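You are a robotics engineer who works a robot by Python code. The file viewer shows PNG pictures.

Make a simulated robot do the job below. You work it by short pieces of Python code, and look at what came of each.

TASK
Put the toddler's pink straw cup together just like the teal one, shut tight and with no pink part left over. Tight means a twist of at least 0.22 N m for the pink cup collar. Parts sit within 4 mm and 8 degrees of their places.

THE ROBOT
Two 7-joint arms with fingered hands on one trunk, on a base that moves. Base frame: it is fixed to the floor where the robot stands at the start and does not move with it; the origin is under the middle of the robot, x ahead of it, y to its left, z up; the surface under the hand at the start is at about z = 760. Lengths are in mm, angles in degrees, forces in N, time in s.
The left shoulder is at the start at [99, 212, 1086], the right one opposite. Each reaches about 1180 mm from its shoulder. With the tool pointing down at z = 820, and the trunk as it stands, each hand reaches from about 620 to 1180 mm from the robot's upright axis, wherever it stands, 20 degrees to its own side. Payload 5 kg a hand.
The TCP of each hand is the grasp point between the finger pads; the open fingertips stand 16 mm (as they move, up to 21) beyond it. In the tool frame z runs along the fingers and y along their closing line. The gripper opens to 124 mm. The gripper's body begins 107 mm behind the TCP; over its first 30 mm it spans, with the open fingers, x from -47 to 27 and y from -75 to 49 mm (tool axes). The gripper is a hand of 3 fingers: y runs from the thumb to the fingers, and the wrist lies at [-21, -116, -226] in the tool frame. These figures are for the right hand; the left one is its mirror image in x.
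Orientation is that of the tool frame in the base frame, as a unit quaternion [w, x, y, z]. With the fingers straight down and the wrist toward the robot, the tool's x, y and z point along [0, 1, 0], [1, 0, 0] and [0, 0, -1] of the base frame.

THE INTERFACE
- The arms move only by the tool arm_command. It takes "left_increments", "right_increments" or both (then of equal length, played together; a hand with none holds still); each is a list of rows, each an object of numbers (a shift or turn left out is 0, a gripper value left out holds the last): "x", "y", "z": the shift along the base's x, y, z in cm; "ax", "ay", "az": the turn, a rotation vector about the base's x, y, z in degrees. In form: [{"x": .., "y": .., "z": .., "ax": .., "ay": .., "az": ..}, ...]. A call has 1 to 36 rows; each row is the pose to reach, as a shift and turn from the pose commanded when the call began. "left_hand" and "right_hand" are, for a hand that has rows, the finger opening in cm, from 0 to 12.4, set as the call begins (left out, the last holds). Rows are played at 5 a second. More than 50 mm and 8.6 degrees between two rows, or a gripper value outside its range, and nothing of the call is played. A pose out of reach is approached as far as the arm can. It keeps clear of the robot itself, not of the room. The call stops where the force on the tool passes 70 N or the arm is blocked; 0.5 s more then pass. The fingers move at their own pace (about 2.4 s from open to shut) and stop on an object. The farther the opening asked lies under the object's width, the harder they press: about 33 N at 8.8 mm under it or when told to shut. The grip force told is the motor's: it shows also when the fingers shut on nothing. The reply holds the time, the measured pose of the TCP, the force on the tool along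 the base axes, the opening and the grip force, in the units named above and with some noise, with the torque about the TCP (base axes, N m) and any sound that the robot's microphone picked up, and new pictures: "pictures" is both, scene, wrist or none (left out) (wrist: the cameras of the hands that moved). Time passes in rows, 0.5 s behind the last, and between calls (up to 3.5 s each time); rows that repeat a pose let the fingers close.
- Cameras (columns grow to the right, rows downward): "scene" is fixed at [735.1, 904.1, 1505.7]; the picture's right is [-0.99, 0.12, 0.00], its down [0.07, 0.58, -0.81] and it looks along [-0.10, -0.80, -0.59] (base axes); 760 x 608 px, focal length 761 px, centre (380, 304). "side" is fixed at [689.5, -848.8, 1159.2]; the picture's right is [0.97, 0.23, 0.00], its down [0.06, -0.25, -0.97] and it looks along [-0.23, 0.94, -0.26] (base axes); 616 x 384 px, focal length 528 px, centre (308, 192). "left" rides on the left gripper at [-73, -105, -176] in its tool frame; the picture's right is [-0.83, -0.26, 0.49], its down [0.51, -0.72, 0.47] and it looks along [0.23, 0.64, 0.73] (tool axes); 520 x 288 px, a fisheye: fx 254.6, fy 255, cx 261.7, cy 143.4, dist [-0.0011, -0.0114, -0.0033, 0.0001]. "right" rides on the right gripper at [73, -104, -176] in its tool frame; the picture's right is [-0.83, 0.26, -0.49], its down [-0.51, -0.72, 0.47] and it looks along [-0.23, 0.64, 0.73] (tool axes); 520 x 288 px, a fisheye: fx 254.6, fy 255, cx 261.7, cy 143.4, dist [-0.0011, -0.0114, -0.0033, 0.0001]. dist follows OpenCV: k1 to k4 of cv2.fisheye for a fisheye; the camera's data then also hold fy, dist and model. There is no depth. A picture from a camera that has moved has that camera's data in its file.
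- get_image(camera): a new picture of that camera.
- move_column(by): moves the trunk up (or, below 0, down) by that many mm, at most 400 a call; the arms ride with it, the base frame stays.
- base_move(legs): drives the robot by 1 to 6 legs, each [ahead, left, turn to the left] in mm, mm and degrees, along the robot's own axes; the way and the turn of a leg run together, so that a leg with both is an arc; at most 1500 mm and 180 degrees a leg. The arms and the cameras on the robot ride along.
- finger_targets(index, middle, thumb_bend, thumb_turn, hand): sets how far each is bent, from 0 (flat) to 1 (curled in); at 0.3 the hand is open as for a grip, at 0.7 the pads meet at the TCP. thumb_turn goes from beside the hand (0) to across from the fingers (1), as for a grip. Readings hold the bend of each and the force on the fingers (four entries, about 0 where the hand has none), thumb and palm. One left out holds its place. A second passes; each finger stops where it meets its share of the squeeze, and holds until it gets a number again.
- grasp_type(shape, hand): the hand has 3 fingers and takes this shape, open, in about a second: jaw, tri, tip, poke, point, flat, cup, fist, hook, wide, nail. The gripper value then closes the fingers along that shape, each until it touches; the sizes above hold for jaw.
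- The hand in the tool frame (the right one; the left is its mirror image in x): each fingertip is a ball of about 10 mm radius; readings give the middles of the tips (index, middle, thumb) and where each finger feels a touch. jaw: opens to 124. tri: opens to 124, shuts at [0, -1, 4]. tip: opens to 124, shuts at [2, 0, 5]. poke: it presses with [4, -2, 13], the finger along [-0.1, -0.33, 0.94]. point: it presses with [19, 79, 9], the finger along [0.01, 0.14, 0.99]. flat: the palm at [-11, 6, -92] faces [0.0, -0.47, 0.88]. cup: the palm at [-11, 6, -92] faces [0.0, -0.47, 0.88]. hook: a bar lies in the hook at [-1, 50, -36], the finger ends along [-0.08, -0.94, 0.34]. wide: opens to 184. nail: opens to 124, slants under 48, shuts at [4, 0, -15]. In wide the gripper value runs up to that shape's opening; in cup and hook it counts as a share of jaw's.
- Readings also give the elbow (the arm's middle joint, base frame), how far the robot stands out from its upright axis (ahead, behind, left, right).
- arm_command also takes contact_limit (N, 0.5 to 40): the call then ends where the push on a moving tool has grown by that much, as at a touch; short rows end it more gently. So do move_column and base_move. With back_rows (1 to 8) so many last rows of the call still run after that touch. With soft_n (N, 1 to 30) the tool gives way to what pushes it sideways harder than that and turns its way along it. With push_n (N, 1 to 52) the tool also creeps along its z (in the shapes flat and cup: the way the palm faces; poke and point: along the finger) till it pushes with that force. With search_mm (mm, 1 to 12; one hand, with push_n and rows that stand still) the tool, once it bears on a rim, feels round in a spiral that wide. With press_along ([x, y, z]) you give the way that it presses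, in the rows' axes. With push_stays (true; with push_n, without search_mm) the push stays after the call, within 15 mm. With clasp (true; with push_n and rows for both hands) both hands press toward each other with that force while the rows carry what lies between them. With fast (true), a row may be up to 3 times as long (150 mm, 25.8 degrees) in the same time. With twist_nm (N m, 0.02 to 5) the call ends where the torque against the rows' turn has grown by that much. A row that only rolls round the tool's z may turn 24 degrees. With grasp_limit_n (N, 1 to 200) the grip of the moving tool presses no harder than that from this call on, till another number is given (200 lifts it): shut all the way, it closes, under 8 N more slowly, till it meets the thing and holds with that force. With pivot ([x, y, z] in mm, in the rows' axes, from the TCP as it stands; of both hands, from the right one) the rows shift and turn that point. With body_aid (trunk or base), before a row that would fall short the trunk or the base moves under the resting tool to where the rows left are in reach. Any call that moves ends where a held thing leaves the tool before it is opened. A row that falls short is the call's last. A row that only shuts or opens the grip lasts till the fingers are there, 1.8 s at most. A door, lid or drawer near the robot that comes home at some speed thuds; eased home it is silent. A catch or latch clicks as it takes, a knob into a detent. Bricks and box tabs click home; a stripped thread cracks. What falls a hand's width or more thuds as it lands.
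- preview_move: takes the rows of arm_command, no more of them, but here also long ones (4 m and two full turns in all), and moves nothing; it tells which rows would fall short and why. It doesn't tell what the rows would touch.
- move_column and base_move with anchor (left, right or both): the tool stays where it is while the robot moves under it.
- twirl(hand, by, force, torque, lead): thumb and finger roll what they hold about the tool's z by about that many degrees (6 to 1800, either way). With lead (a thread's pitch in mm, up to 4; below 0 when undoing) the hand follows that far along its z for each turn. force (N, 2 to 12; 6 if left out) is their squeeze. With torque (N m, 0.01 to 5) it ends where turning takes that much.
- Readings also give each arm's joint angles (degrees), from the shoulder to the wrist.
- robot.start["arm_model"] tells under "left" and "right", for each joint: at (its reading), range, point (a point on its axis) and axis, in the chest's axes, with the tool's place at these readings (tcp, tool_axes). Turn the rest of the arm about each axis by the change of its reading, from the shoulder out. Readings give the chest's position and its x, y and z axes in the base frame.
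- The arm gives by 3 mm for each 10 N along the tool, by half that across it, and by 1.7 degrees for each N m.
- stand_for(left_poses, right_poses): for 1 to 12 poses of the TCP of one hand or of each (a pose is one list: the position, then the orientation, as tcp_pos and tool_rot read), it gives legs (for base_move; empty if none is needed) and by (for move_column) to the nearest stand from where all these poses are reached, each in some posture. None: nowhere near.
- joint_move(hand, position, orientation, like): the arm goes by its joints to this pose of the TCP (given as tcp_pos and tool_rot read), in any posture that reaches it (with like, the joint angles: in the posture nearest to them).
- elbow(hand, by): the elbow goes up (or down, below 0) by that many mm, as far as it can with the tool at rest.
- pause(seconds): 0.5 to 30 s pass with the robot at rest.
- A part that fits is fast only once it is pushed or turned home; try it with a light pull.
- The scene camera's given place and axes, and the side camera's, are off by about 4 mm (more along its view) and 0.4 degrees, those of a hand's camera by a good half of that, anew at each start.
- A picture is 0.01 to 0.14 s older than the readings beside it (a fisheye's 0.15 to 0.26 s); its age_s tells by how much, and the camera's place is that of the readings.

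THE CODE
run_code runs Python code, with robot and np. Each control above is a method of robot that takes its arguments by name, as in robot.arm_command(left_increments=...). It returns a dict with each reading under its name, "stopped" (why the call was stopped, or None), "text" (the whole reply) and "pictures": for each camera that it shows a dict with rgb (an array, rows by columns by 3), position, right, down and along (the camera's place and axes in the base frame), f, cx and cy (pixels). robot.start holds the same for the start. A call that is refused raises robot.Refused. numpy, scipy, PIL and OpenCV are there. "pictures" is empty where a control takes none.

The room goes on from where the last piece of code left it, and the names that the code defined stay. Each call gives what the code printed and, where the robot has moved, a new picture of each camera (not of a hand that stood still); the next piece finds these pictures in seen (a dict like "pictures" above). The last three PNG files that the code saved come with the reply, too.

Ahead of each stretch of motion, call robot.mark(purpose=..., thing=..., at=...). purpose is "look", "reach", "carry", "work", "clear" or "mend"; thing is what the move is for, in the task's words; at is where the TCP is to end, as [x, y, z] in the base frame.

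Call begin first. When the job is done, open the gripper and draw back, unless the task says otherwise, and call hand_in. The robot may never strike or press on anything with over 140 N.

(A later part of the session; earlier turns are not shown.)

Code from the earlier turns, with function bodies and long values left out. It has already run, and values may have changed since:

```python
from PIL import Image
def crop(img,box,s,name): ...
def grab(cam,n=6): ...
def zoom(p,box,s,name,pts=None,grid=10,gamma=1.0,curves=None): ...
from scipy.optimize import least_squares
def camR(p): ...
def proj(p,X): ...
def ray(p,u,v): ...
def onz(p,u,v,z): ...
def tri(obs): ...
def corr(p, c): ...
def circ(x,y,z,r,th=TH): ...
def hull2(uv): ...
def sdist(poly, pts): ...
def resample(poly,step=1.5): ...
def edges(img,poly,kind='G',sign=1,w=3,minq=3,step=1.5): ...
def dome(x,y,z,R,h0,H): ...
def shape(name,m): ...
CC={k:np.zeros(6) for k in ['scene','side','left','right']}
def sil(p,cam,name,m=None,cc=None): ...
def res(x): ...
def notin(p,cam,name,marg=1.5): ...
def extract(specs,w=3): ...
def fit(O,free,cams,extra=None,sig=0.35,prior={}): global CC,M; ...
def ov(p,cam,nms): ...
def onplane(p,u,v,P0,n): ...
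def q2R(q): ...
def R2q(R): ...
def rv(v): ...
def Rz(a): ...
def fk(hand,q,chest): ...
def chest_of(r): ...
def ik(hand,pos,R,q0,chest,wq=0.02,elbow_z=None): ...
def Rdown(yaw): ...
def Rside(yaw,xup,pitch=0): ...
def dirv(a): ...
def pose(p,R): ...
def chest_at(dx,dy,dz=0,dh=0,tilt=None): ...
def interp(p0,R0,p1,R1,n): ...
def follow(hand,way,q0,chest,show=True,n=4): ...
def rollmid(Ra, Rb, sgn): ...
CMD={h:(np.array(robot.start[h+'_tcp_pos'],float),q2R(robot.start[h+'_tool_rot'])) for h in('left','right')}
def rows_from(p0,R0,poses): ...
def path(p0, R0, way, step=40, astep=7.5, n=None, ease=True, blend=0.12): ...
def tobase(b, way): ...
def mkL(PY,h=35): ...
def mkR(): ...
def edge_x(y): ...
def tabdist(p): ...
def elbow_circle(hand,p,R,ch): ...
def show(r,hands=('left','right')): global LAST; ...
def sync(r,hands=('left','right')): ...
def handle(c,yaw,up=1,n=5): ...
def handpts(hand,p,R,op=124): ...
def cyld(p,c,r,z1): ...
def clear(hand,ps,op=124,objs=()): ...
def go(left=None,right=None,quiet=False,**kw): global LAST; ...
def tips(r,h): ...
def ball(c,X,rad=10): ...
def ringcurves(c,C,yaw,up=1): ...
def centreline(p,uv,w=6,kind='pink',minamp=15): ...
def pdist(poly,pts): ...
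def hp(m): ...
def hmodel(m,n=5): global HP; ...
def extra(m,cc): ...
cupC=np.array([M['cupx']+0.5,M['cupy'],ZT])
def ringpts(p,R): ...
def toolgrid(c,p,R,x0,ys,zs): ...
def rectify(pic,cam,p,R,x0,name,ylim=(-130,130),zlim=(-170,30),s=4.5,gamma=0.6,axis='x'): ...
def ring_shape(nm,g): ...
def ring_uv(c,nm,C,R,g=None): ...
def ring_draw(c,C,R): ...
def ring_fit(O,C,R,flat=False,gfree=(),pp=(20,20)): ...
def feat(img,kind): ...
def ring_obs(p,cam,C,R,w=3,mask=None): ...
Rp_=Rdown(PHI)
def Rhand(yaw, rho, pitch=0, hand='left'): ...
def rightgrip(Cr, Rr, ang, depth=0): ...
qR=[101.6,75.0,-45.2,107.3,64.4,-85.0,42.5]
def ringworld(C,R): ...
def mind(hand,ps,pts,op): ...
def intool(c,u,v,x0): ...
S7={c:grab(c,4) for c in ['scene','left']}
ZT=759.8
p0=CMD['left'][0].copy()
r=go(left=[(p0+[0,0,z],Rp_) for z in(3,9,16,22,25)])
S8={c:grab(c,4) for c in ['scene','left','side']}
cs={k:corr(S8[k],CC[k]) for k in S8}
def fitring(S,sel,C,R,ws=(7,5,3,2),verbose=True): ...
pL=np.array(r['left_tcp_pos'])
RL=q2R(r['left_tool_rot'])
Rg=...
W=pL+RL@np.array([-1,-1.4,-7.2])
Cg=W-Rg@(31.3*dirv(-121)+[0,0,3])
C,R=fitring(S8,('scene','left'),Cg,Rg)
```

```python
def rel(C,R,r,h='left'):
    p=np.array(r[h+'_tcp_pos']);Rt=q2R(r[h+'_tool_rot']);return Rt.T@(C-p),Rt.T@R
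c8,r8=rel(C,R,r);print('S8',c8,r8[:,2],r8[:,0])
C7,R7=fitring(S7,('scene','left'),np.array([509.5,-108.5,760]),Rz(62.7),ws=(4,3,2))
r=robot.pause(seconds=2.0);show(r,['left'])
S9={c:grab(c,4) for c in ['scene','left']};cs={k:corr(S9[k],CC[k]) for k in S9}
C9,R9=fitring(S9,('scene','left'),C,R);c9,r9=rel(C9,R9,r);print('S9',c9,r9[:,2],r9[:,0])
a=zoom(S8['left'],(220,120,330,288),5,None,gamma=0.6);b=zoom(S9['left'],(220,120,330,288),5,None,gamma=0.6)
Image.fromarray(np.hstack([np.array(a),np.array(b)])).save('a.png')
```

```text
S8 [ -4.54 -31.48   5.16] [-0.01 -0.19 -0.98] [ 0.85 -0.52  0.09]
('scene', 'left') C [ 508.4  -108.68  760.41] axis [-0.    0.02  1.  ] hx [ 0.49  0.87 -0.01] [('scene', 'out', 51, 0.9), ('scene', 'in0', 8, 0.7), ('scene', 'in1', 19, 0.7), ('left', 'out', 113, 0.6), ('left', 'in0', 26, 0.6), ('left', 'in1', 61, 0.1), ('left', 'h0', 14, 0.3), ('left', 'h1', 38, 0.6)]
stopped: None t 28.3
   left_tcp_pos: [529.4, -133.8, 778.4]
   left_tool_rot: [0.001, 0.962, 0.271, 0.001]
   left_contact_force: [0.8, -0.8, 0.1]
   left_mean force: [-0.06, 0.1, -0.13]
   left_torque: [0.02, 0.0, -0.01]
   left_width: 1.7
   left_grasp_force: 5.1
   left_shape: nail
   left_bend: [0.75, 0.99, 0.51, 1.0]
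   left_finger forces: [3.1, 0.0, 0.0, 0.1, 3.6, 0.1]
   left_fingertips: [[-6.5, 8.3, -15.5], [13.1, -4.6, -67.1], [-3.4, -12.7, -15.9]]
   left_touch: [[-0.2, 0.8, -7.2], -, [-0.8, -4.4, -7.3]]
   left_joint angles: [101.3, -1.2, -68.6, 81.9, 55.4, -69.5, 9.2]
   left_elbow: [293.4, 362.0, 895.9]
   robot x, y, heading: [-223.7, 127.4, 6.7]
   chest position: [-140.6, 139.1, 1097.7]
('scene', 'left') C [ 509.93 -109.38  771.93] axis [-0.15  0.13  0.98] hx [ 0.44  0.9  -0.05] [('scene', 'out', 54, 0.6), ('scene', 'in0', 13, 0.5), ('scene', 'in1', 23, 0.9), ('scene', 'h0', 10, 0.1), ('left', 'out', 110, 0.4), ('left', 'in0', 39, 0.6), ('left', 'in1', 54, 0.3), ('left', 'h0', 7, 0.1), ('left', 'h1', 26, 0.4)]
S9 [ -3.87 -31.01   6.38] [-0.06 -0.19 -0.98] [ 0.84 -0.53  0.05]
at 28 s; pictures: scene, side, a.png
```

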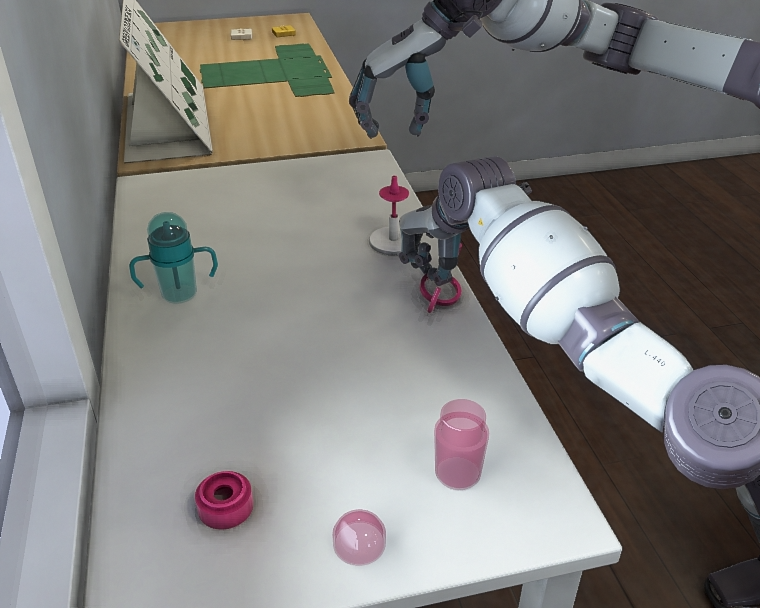

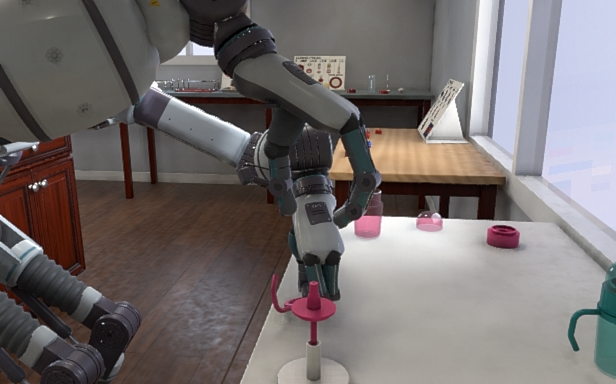

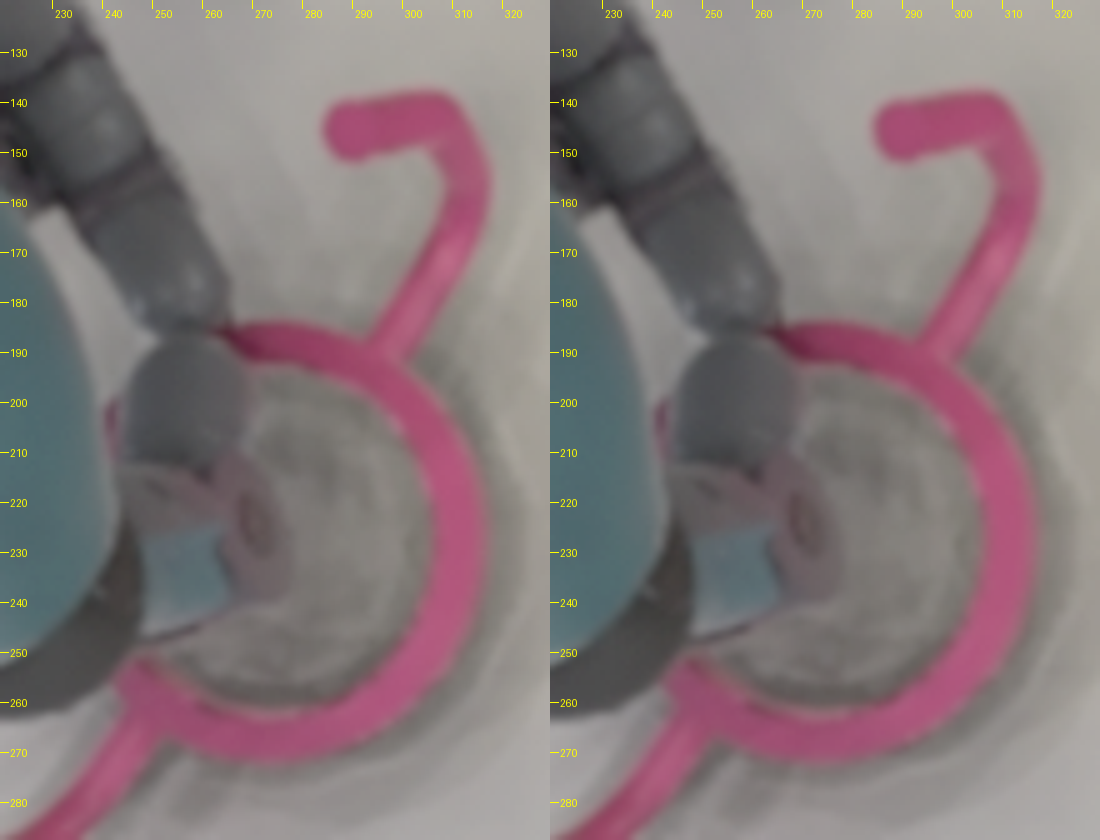

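```python
S9['side']=grab('side',5);S9['right']=grab('right',5);cs={k:corr(S9[k],CC[k]) for k in S9}
r7={'left_tcp_pos':[528.3,-134.4,754.7],'left_tool_rot':[0.001,0.962,0.271,0.0]}
for sel in(('left',),('scene',)):
    Ca,Ra_=fitring(S7,sel,C7,R7,ws=(3,2,2),verbose=False);Cb,Rb_=fitring(S9,sel,C9,R9,ws=(3,2,2),verbose=False)
    out=[]
    for (C_,R_,rr) in((Ca,Ra_,r7),(Cb,Rb_,r)):
        c_,r_=rel(C_,R_,rr);q=r_.T@(np.array([-1,-1.5,-7.25])-c_);out.append((c_.round(1),r_[:,2].round(2),round(np.hypot(q[0],q[1]),1),round(q[2],1)))
    print(sel,out)
Cb,Rb_=fitring(S9,('right','side'),C9,R9,ws=(4,3,2))
zoom(S9['right'],(20,170,140,288),7,'a.png',gamma=0.7,curves=ring_draw(cs['right'],C9,R9))
zoom(S9['side'],(265,255,350,330),10,'b.png',gamma=0.6,curves=ring_draw(cs['side'],C9,R9))
zoom(S9['left'],(230,160,300,230),12,'c.png',gamma=0.5,curves=[proj(cs['left'],[pL+RL@np.array([x,y,-7.25]) for x in np.arange(-11,3,1.)]) for y in(1.2,-4.5)])
```

```text
('left',) [(array([ -3.5, -32.4,  -5.9]), array([-0.01, -0.01, -1.  ]), np.float64(31.0), np.float64(1.1)), (array([ -4.4, -31.7,   4.4]), array([-0.07, -0.21, -0.98]), np.float64(32.1), np.float64(5.0))]
('scene',) [(array([-13.2, -19.5,   4. ]), array([ 0.08, -0.09, -0.99]), np.float64(22.1), np.float64(10.6)), (array([ -9.2, -24.6,  12.6]), array([ 0.  , -0.29, -0.96]), np.float64(28.9), np.float64(12.4))]
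('right', 'side') C [ 510.53 -105.32  763.87] axis [-0.09  0.14  0.99] hx [ 0.5   0.86 -0.07] [('right', 'out', 36, 0.3), ('right', 'in0', 11, 0.2), ('right', 'in1', 21, 0.2), ('right', 'h1', 4, 0.6), ('side', 'out', 29, 0.6), ('side', 'h1', 10, 0.6)]
at 28 s; pictures: a.png, b.png, c.png
```

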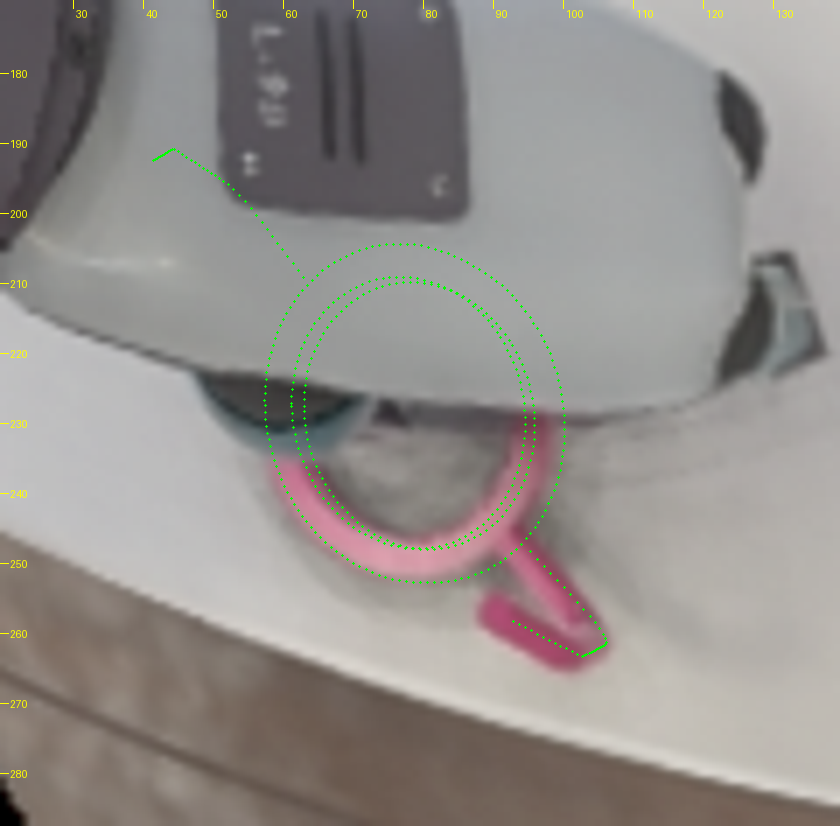

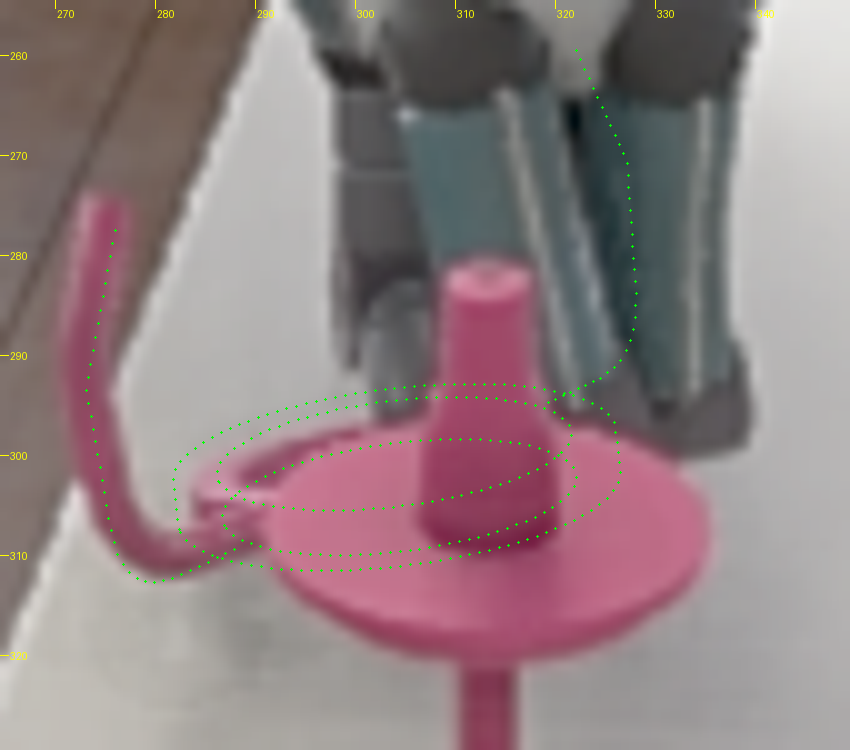

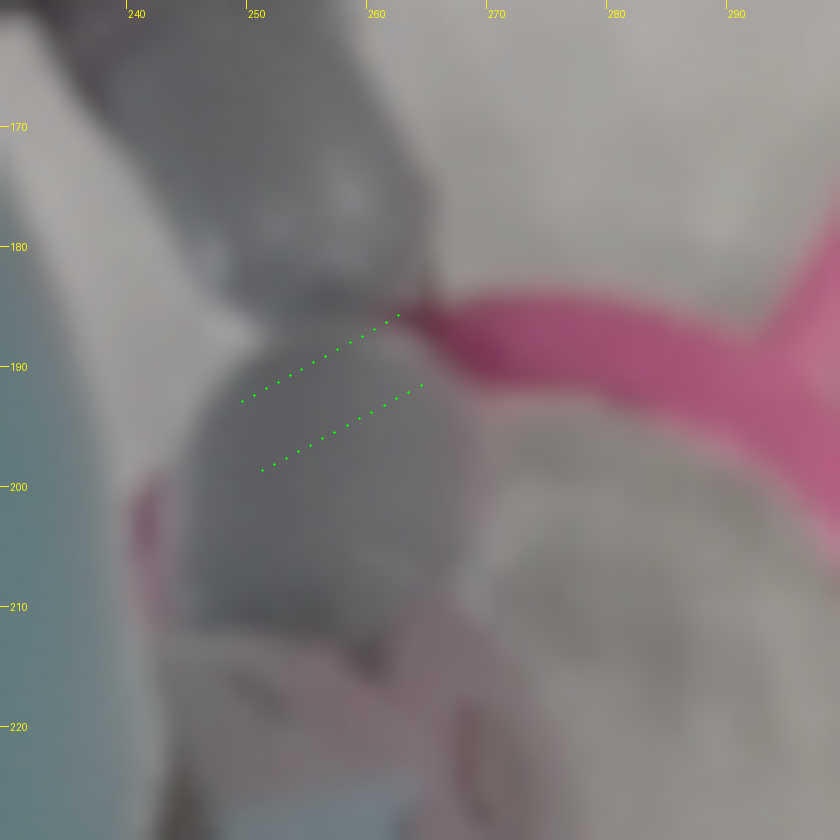

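```python
def armspheres(hand,q,ch):
    pts=fk(hand,q,ch)[2];E,W=pts[3],pts[5];u=(E-W)/np.linalg.norm(E-W)
    return [(W,58),(W+u*130,85),(W+u*190,88),(W+u*300,58),(E,80)]
def armclear(hand,ps,q0,ch,objs):
    q=np.array(q0,float);out={k:1e9 for k in['table']+[o[0] for o in objs]};emax=0
    for p,R in ps:
        q,e=ik(hand,p,R,q,ch);emax=max(emax,e)
        for c,rr in armspheres(hand,q,ch):
            out['table']=min(out['table'],tabdist(c)-rr)
            for nm,cc,r_,z1 in objs: out[nm]=min(out[nm],cyld(c,cc,r_,z1)-rr)
    return {k:round(float(v)) for k,v in out.items()},np.round(q).astype(int),round(emax,1)
OB=[('cup',cupC,34,864),('straw',[564.5,-285.5],28,895)]
CH=chest_of(r);sync(r,['left']);CMD['left']=(np.array([528.5,-134.2,779.4]),Rp_)
HPos=np.array([630,-35,1050.]);Rh=Rhand(-64,80,0)
p0=CMD['left'][0];Rs_=interp(p0,Rp_,p0,Rh,10)
pl=path(p0,Rp_,[(np.array([560,-118,830.]),Rs_[0][1]),(np.array([600,-80,940.]),Rs_[4][1]),(HPos,Rh)],step=15,astep=4.2,blend=0.15)
cL,rL=np.array([-4.4,-31.6,4.0]),rel(C9,R9,r)[1]
print(len(pl),'ring-table',[round(ringworld(p+R@cL,R@rL)[:,2].min()-ZT) for p,R in pl])
print(clear('left',pl[2:],10,OB),armclear('left',pl,r['left_joint angles'],CH,OB))
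print('to right hand',min(np.linalg.norm(a-b)-ra-rb for l in pl for a,ra in handpts('left',*l,10) for b,rb in handpts('right',*CMD['right'],50)))
Cr,Rr=HPos+Rh@cL,Rh@rL
pR,RR=rightgrip(Cr,Rr,-58);print(pR,RR.T)
pr=path(*CMD['right'],[(pR-RR[:,2]*60,RR),(pR,RR)],step=25)
print(clear('right',pr,100,OB),armclear('right',pr,qR,CH,OB))
pv=robot.preview_move(left_increments=rows_from(*CMD['left'],pl));print(pv['text'])
print(robot.preview_move(right_increments=rows_from(*CMD['right'],pr))['text'])
```

```text
26 ring-table [13, 23, 32, 42, 51, 59, 68, 76, 84, 93, 102, 111, 119, 128, 136, 144, 151, 158, 165, 173, 180, 188, 195, 202, 207, 210]
{'table': (35, 0, 1), 'cup': (29, 23, 12), 'straw': (70, 0, 3)} ({'table': 8, 'cup': 27, 'straw': 216}, array([ 72, -10, -21,  86, 113, -31, -73]), np.float64(0.0))
to right hand 119.0733460193037
[ 623.44  -43.74 1019.82] [[-0.31  0.01  0.95]
 [ 0.8   0.54  0.25]
 [-0.51  0.84 -0.18]]
{'table': (181, 16, 12), 'cup': (298, 16, 1), 'straw': (61, 16, 12)} ({'table': 107, 'cup': 474, 'straw': -6}, array([ 86,  43, -24,  71, 135, -76,   2]), np.float64(0.0))
every row is in reach
left fingertips at the last pose, as now bent (base frame): [[619.0, -24.0, 1059.0], [610.0, 31.0, 1043.0], [618.0, -23.0, 1036.0]]
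every row is in reach
right fingertips at the last pose, as now bent (base frame): [[644.0, -21.0, 1038.0], [652.0, -22.0, 1015.0], [593.0, -61.0, 1009.0]]
at 28 s; pictures: scene, side
```

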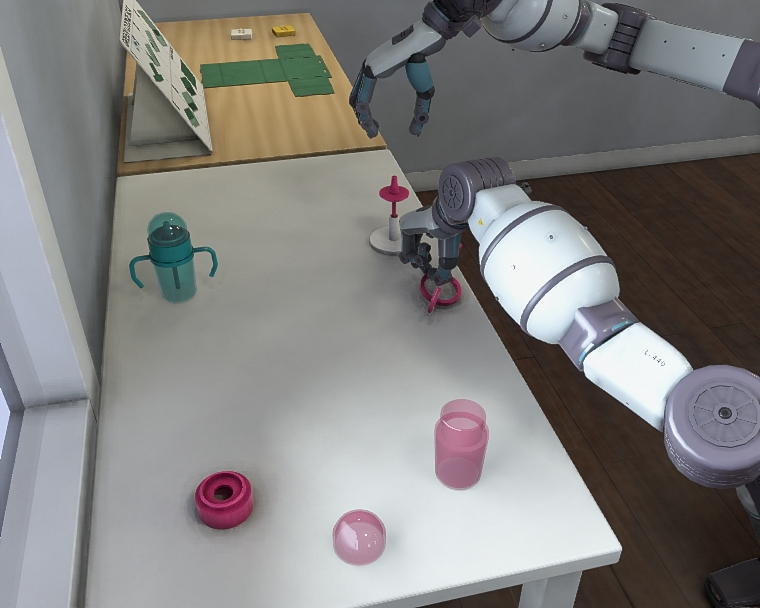

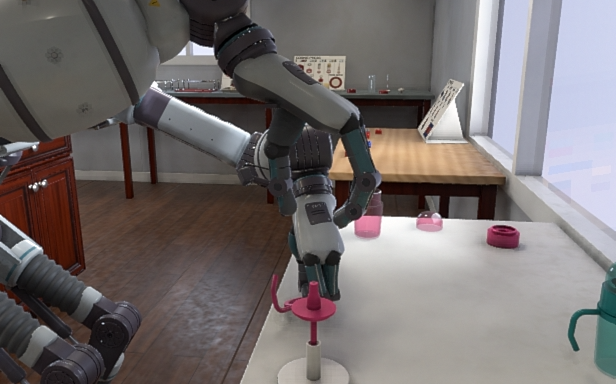

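```python
HPos=np.array([615,-35,1105.]);Rh=Rhand(-68,78,0)
Rs_=interp(p0,Rp_,p0,Rh,10)
pl=path(p0,Rp_,[(np.array([562,-118,835.]),Rs_[0][1]),(np.array([598,-80,975.]),Rs_[4][1]),(HPos,Rh)],step=15,astep=4.2,blend=0.15)
cl=armclear('left',pl,r['left_joint angles'],CH,OB);print(len(pl),clear('left',pl[2:],10,OB),cl)
Cr,Rr=HPos+Rh@cL,Rh@rL
pR,RR=rightgrip(Cr,Rr,-58);print(pR,RR.T)
pr=path(*CMD['right'],[(pR-RR[:,2]*60,RR),(pR,RR)],step=25)
cr=armclear('right',pr,qR,CH,OB);print(clear('right',pr,100,OB),cr)
pv=robot.preview_move(left_increments=rows_from(*CMD['left'],pl));pv2=robot.preview_move(right_increments=rows_from(*CMD['right'],pr))
print(pv['text'][:60],pv2['text'][:60])
if 'every row' in pv['text'] and 'every row' in pv2['text'] and min(cl[0].values())>35 and min(cr[0].values())>35:
    robot.mark(purpose='carry',thing='pink handle ring',at=[float(v) for v in HPos])
    r=go(left=pl)
    S10={c:grab(c,4) for c in ['scene','left','side','right']};cs={k:corr(S10[k],CC[k]) for k in S10}
```

```text
28 {'table': (35, 0, 1), 'cup': (71, 25, 12), 'straw': (69, 0, 3)} ({'table': 41, 'cup': 36, 'straw': 216}, array([ 76,  -8, -23,  89, 108, -29, -60]), np.float64(0.0))
[ 606.87  -43.65 1075.18] [[-0.28  0.05  0.96]
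 [ 0.85  0.49  0.22]
 [-0.46  0.87 -0.17]]
{'table': (215, 0, 1), 'cup': (327, 16, 1), 'straw': (87, 0, 1)} ({'table': 150, 'cup': 496, 'straw': 46}, array([ 86,  47, -23,  80, 134, -69,  11]), np.float64(0.0))
every row is in reach
left fingertips at the last pose, as n every row is in reach
right fingertips at the last pose, as 
left meas-cmd [-0.2 -1.  -0.4] [-0.14  0.05  0.15]
stopped: None t 34.3
   left_tcp_pos: [614.8, -36.0, 1104.6]
   left_tool_rot: [0.705, 0.675, 0.208, 0.062]
   left_contact_force: [0.0, 0.3, -0.3]
   left_torque: [0.03, -0.06, -0.02]
   left_width: 1.7
   left_grasp_force: 5.2
   left_shape: nail
   left_bend: [0.75, 0.99, 0.51, 1.0]
   left_finger forces: [3.6, 0.0, 0.0, 0.1, 4.0, 0.0]
   left_fingertips: [[-6.7, 8.6, -14.9], [13.1, -4.6, -67.1], [-3.4, -12.7, -15.9]]
   left_touch: [[-0.8, 1.0, -7.2], -, [-0.1, -4.8, -6.2]]
   left_joint angles: [77.4, -4.2, -27.6, 89.0, 117.0, -24.5, -65.0]
   left_elbow: [192.2, 341.0, 752.8]
   left joints allow a turn about the tool's z of: [150.0, -60.0]
   robot x, y, heading: [-223.7, 127.4, 6.7]
   chest position: [-140.7, 139.2, 1098.1]
at 34 s; pictures: scene, left, side
```

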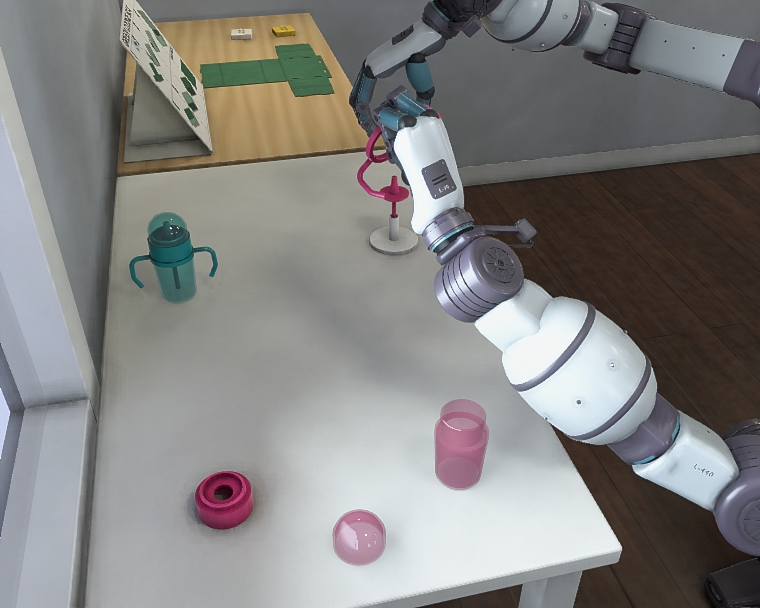

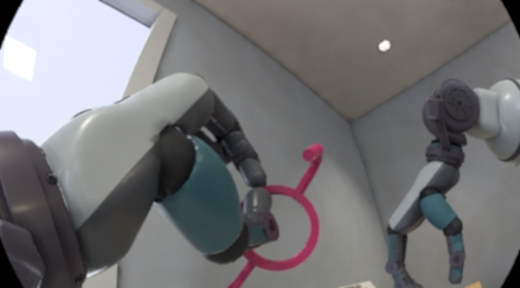

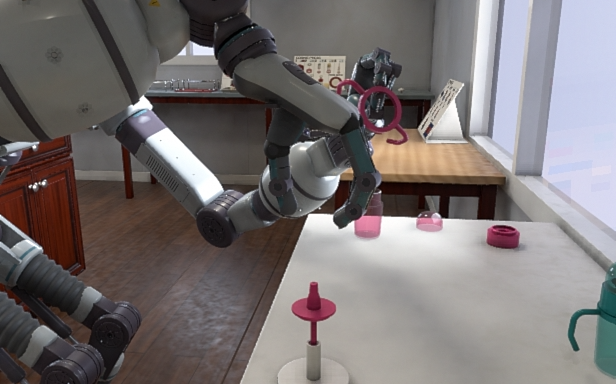

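```python
pL=np.array(r['left_tcp_pos']);RL=q2R(r['left_tool_rot'])
best=[]
for sw in(-25,-15,15,25):
    Rg=RL@rv([0,sw,0])@rL;piv=np.array([-0.5,-1.5,-7]);Cg=pL+RL@(piv+rv([0,sw,0])@(cL-piv))
    print(sw,ring_uv(cs['left'],'h1',Cg,Rg)[-1],ring_uv(cs['side'],'h1',Cg,Rg)[-1],ring_uv(cs['side'],'h0',Cg,Rg)[-1])
zoom(S10['left'],(200,130,350,288),5,'a.png',gamma=0.6)
zoom(S10['side'],(325,40,425,160),8,'b.png',gamma=0.6)
zoom(S10['scene'],(340,80,460,215),7,'c.png',gamma=0.6)
```

```text
-25 [240.16 148.93] [353.37  87.72] [400.17 136.92]
-15 [261.66 143.81] [347.62  86.53] [395.71 135.51]
15 [315.75 144.25] [336.13  84.31] [379.28 131.05]
25 [327.33 148.8 ] [334.7   84.13] [373.27 129.62]
at 34 s; pictures: a.png, b.png, c.png
```

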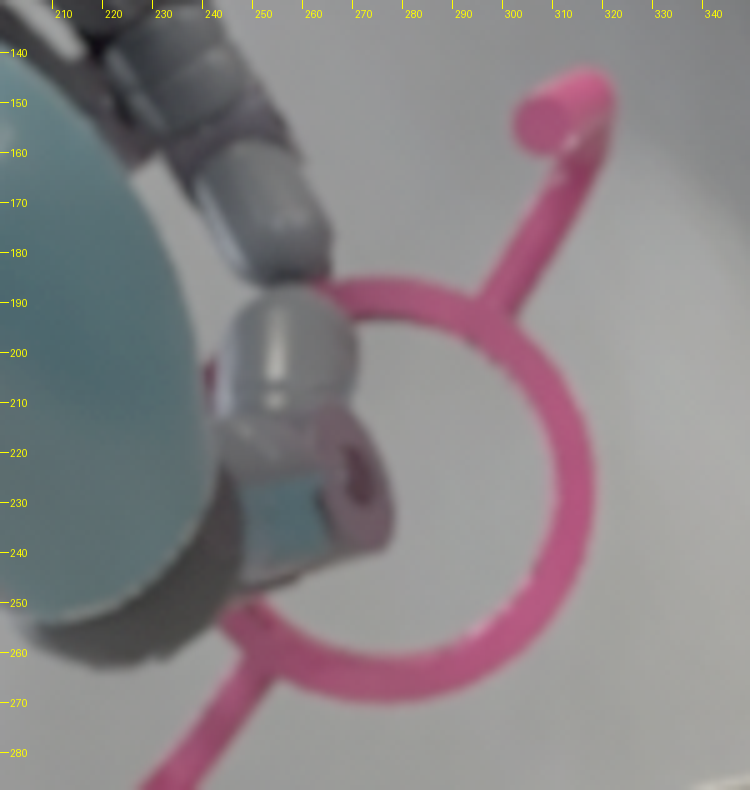

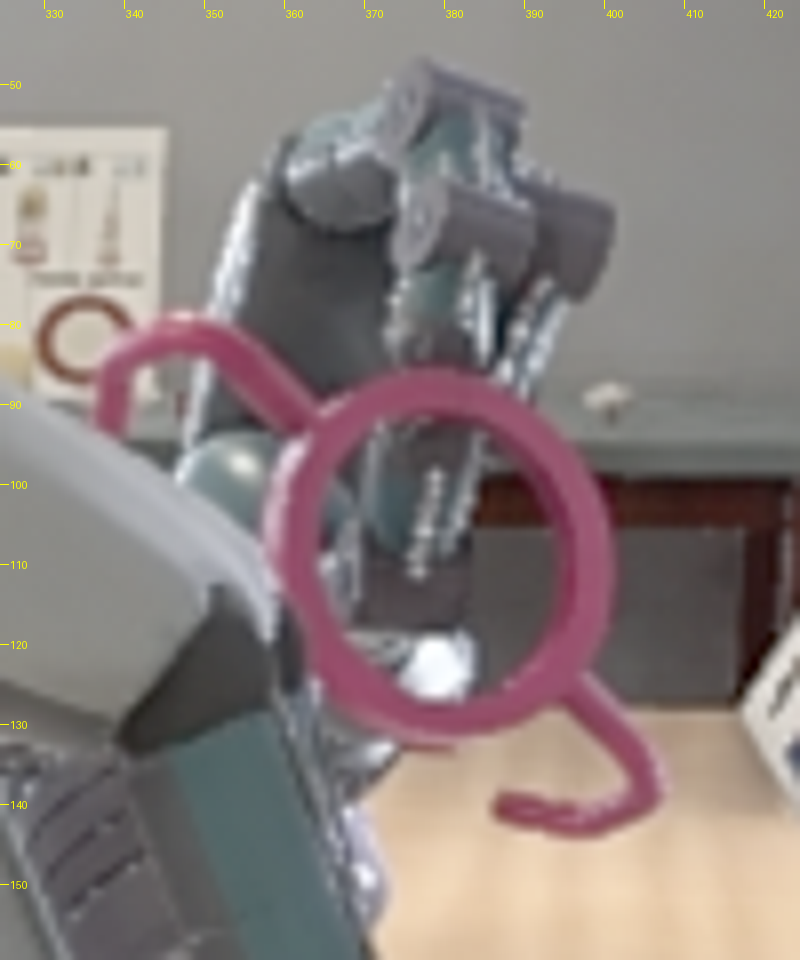

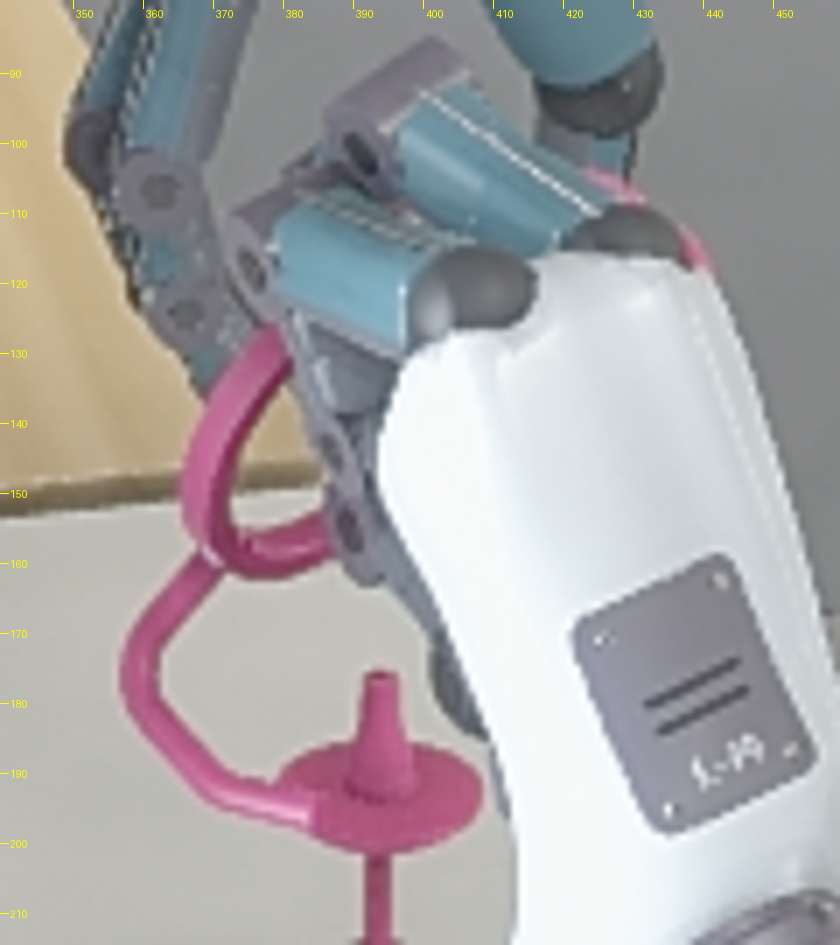

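```python
def ring_pts_fit(obs,C,R):
    # obs: (camera, ring-frame point, (u,v))
    def f(x): return np.concatenate([proj(c,C+x[:3]+rv(x[3:])@R@np.array(q,float))[0]-uv for c,q,uv in obs]+[x*0.01])
    s=least_squares(f,np.zeros(6));return C+s.x[:3],rv(s.x[3:])@R,np.abs(s.fun).max()
tip0=[55,0,57.7];tip1=[-55,0,57.7];cen=[0,0,3.5]
Cg,Rg,e=ring_pts_fit([(cs['left'],tip1,(307.5,155)),(cs['left'],cen,(276.5,227.3)),(cs['side'],cen,(379.3,108.5)),(cs['side'],tip0,(387.5,140.3)),(cs['scene'],tip0,(384,195)),(cs['side'],[-35,0,3.5],(364.5,92.5)),(cs['side'],[35,0,3.5],(395.5,124.5))],pL+RL@cL,RL@rL);print(e)
C,R=fitring(S10,('left','side','scene'),Cg,Rg,ws=(4,3,2,2))
c10,r10=rel(C,R,r);print(c10,r10[:,2],r10[:,0])
for t in r['left_touch']:
    if t: q=R.T@(pL+RL@np.array(t)-C);print('touch r,z,ang',np.hypot(q[0],q[1]),q[2],np.degrees(np.arctan2(q[1],q[0])))
C10,R10=C,R
zoom(S10['left'],(200,130,350,288),5,'a.png',gamma=0.6,curves=ring_draw(cs['left'],C,R))
zoom(S10['side'],(325,60,425,160),8,'b.png',gamma=0.6,curves=ring_draw(cs['side'],C,R))
zoom(S10['scene'],(340,90,460,215),6,'c.png',gamma=0.6,curves=ring_draw(cs['scene'],C,R))
```

```text
1.7771522235178452
('left', 'side', 'scene') C [ 609.25  -46.91 1073.96] axis [-0.54  0.79 -0.3 ] hx [ 0.69  0.21 -0.69] [('left', 'out', 113, 0.5), ('left', 'in0', 55, 0.8), ('left', 'in1', 42, 0.5), ('left', 'h0', 8, 0.1), ('left', 'h1', 10, 0.1), ('side', 'out', 76, 0.9), ('side', 'in0', 34, 0.9), ('side', 'in1', 30, 0.7), ('side', 'h0', 12, 1.2), ('side', 'h1', 30, 1.1), ('scene', 'out', 32, 0.5), ('scene', 'in0', 9, 0.7), ('scene', 'in1', 17, 0.8), ('scene', 'h0', 17, 0.8), ('scene', 'h1', 11, 1.7)]
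[ -2.62 -31.92   7.95] [-0.13 -0.33 -0.93] [ 0.85 -0.53  0.06]
touch r,z,ang 36.16117928555143 2.969486653419476 -117.54698564195799
touch r,z,ang 30.44696392140034 3.8674981163679316 -115.31451176501709
at 34 s; pictures: a.png, b.png, c.png
```

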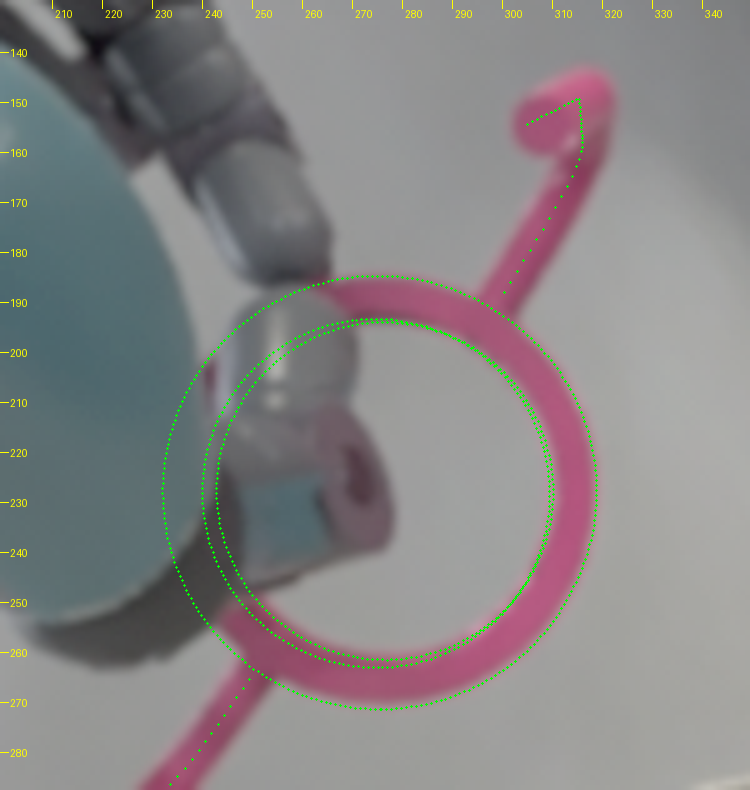

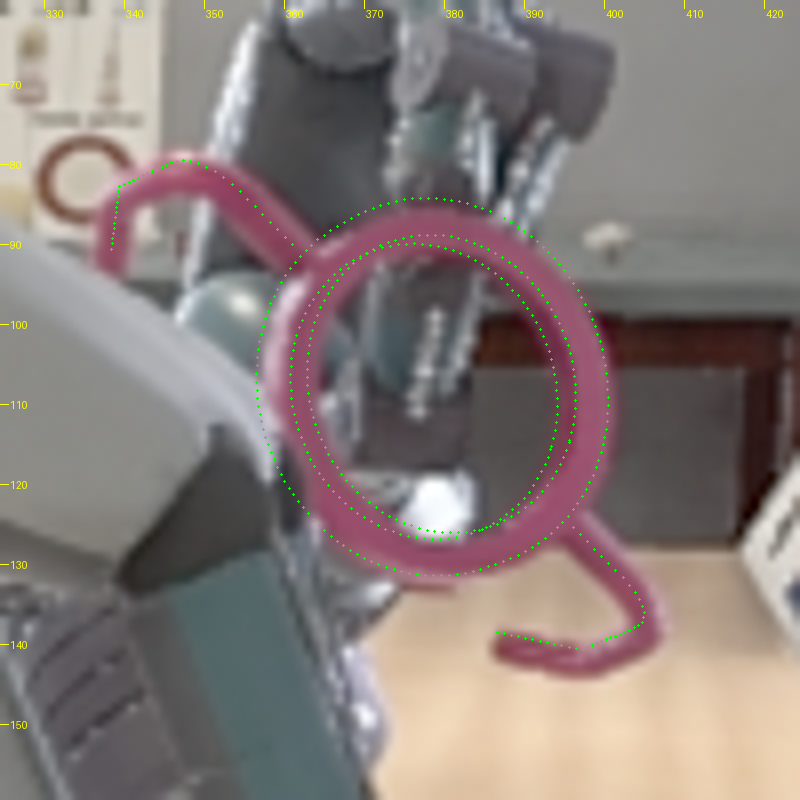

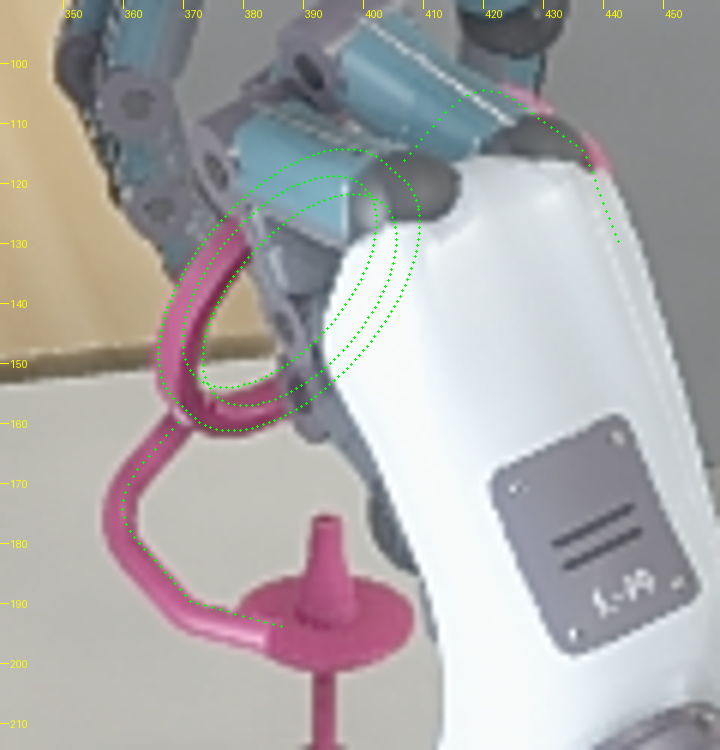

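```python
def rightgrip(Cr,Rr,ang,zmid=3.0):
    z=Rr[:,2];y=Rr@dirv(ang);R=np.c_[np.cross(y,z),y,z]
    return Cr+z*(3.5-zmid)+0.5*y,R
pR,RR=rightgrip(C10-[0,0,0.7],R10,-58);print(pR,RR.T)
rr_=robot.preview_move(right_increments=[{}])
CMD['right']=(np.array([566.9,-285.8,987.8]),CMD['right'][1])
preR=pR-RR[:,2]*50
pr=path(*CMD['right'],[(preR-RR[:,2]*35,interp(preR,CMD['right'][1],preR,RR,10)[8][1]),(preR,RR)],step=30,astep=6.5,blend=0.2)
cr=armclear('right',pr,qR,CH,OB);print(len(pr),clear('right',pr,100,OB),cr,mind('right',pr,ringworld(C10,R10),92))
pv=robot.preview_move(right_increments=rows_from(*CMD['right'],pr+[(pR,RR)]));print(pv['text'][:200])
if 'every row' in pv['text'] and min(cr[0].values())>30:
    robot.mark(purpose='reach',thing='pink handle ring',at=[float(v) for v in pR])
    r=go(right=pr,right_hand=9.0);print(r['left_tcp_pos'],r['left_finger forces'],r.get('left_touch'))
    S11={c:grab(c,4) for c in ['scene','left','side','right']};cs={k:corr(S11[k],CC[k]) for k in S11}
```

```text
[ 609.37  -46.21 1073.2 ] [[-0.33  0.13  0.94]
 [ 0.78  0.6   0.19]
 [-0.54  0.79 -0.3 ]]
16 {'table': (216, 0, 1), 'cup': (368, 15, 1), 'straw': (88, 0, 1)} ({'table': 192, 'cup': 517, 'straw': 68}, array([ 98,  43, -25,  64, 129, -87,   7]), np.float64(0.0)) 36.86498805114143
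every row is in reach
right fingertips at the last pose, as now bent (base frame): [[629.0, -21.0, 1088.0], [637.0, -24.0, 1065.0], [580.0, -66.0, 1064.0]]
right meas-cmd [-0.6 -1.  -2.1] [ 0.17 -0.12  0.37]
stopped: None t 37.9
   right_tcp_pos: [635.7, -86.6, 1086.0]
   right_tool_rot: [-0.494, 0.299, 0.748, 0.328]
   right_contact_force: [-0.1, 0.4, -0.1]
   right_torque: [-0.02, 0.03, 0.03]
   right_width: 88.2
   right_grasp_force: 0.1
   right_shape: tri
   right_bend: [0.41, 0.41, 0.42, 0.99]
   right_finger forces: [0.0, 0.0, 0.0, 0.0, 0.0, 0.1]
   right_fingertips: [[12.0, 54.3, 4.8], [-12.5, 53.7, 5.6], [-0.4, -55.9, 2.8]]
   right_joint angles: [97.9, 43.7, -26.0, 63.7, 129.6, -86.5, 6.4]
   right_elbow: [267.6, -347.1, 946.3]
   right joints allow a turn about the tool's z of: [100.0, -60.0]
   robot x, y, heading: [-223.7, 127.4, 6.7]
   chest position: [-138.6, 138.7, 1095.4]
[614.9, -36.2, 1104.6] [3.5, 0.0, 0.1, 0.1, 4.0, 0.1] [[-0.2, 0.8, -6.9], None, [0.3, -4.6, -6.6]]
at 38 s; pictures: scene, right, side
```

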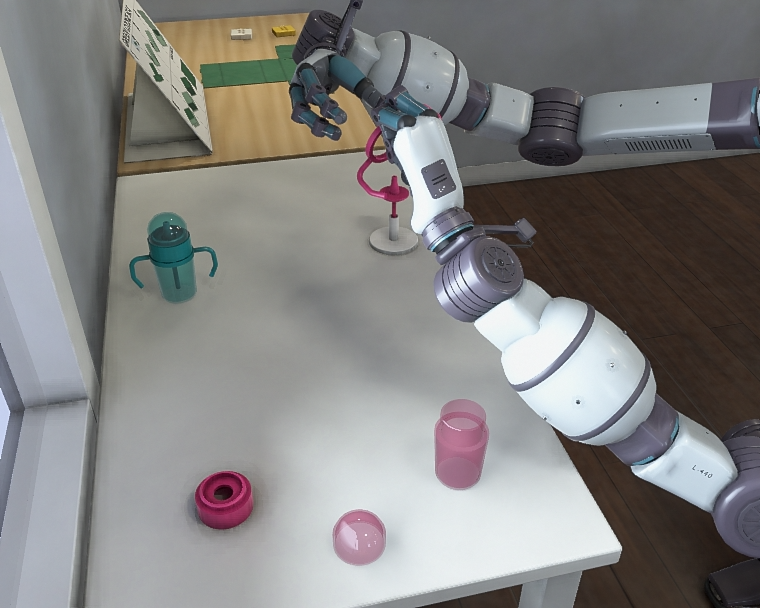

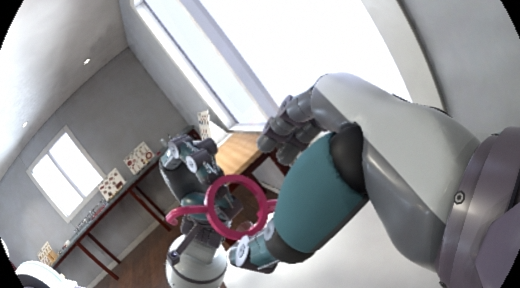

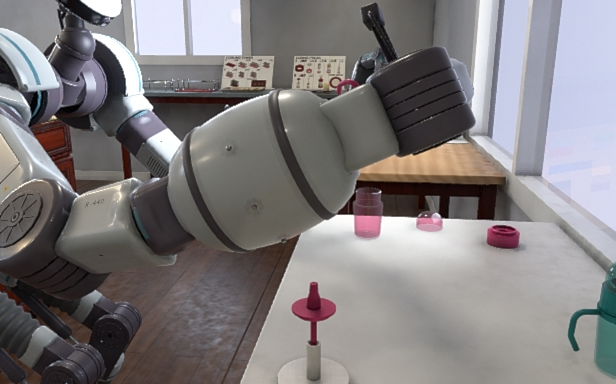

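```python
for sel in(('right',),('left',),('left','right'),('left','right','scene')):
    C,R=fitring(S11,sel,C10,R10,ws=(4,3,2));c_,r_=rel(C,R,r,'right');print('   in right tool',c_+3.5*r_[:,2],r_[:,2],r_[:,0])
C11,R11=C,R
T=tips(r,'right')
zoom(S11['right'],(150,110,310,288),6,'a.png',gamma=0.7,curves=ring_draw(cs['right'],C,R)+[ball(cs['right'],t,8.5) for t in T+tips(r,'left')])
zoom(S11['left'],(200,80,420,288),5,'b.png',gamma=0.6,curves=ring_draw(cs['left'],C,R)+[ball(cs['left'],t,8.5) for t in T])
```

```text
('right',) C [ 609.87  -43.88 1073.6 ] axis [-0.56  0.78 -0.27] hx [ 0.68  0.25 -0.69] [('right', 'out', 93, 0.6), ('right', 'in0', 45, 0.3), ('right', 'in1', 35, 0.4), ('right', 'h1', 19, 0.2)]
   in right tool [ 2.4   3.53 54.76] [ 0.03 -0.01  1.  ] [-0.84  0.55  0.03]
('left',) C [ 609.92  -48.31 1074.94] axis [-0.53  0.79 -0.32] hx [ 0.71  0.2  -0.68] [('left', 'out', 114, 0.3), ('left', 'in0', 51, 0.4), ('left', 'in1', 44, 0.4), ('left', 'h0', 8, 0.1), ('left', 'h1', 11, 0.5)]
   in right tool [ 2.89  1.22 50.86] [-0.02  0.01  1.  ] [-0.85  0.53 -0.03]
('left', 'right') C [ 610.21  -48.27 1074.98] axis [-0.57  0.76 -0.32] hx [ 0.68  0.22 -0.69] [('left', 'out', 113, 0.3), ('left', 'in0', 59, 0.4), ('left', 'in1', 38, 0.4), ('left', 'h0', 8, 0.1), ('left', 'h1', 10, 0.0), ('right', 'out', 91, 0.7), ('right', 'in0', 44, 0.4), ('right', 'in1', 37, 0.8), ('right', 'h1', 17, 0.3)]
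   in right tool [ 2.87  1.3  50.72] [-0.01 -0.04  1.  ] [-0.85  0.53  0.01]
('left', 'right', 'scene') C [ 609.66  -47.68 1074.48] axis [-0.55  0.79 -0.28] hx [ 0.68  0.23 -0.7 ] [('left', 'out', 113, 0.4), ('left', 'in0', 56, 0.7), ('left', 'in1', 39, 0.4), ('left', 'h0', 8, 0.3), ('left', 'h1', 10, 0.0), ('right', 'out', 91, 0.6), ('right', 'in0', 46, 0.7), ('right', 'in1', 35, 0.6), ('right', 'h1', 17, 0.4), ('scene', 'out', 32, 0.8), ('scene', 'in0', 9, 0.8), ('scene', 'in1', 18, 0.7), ('scene', 'h0', 14, 0.7), ('scene', 'h1', 11, 1.5)]
   in right tool [ 2.79  1.25 51.63] [ 0.02 -0.01  1.  ] [-0.85  0.53  0.02]
at 38 s; pictures: a.png, b.png
```

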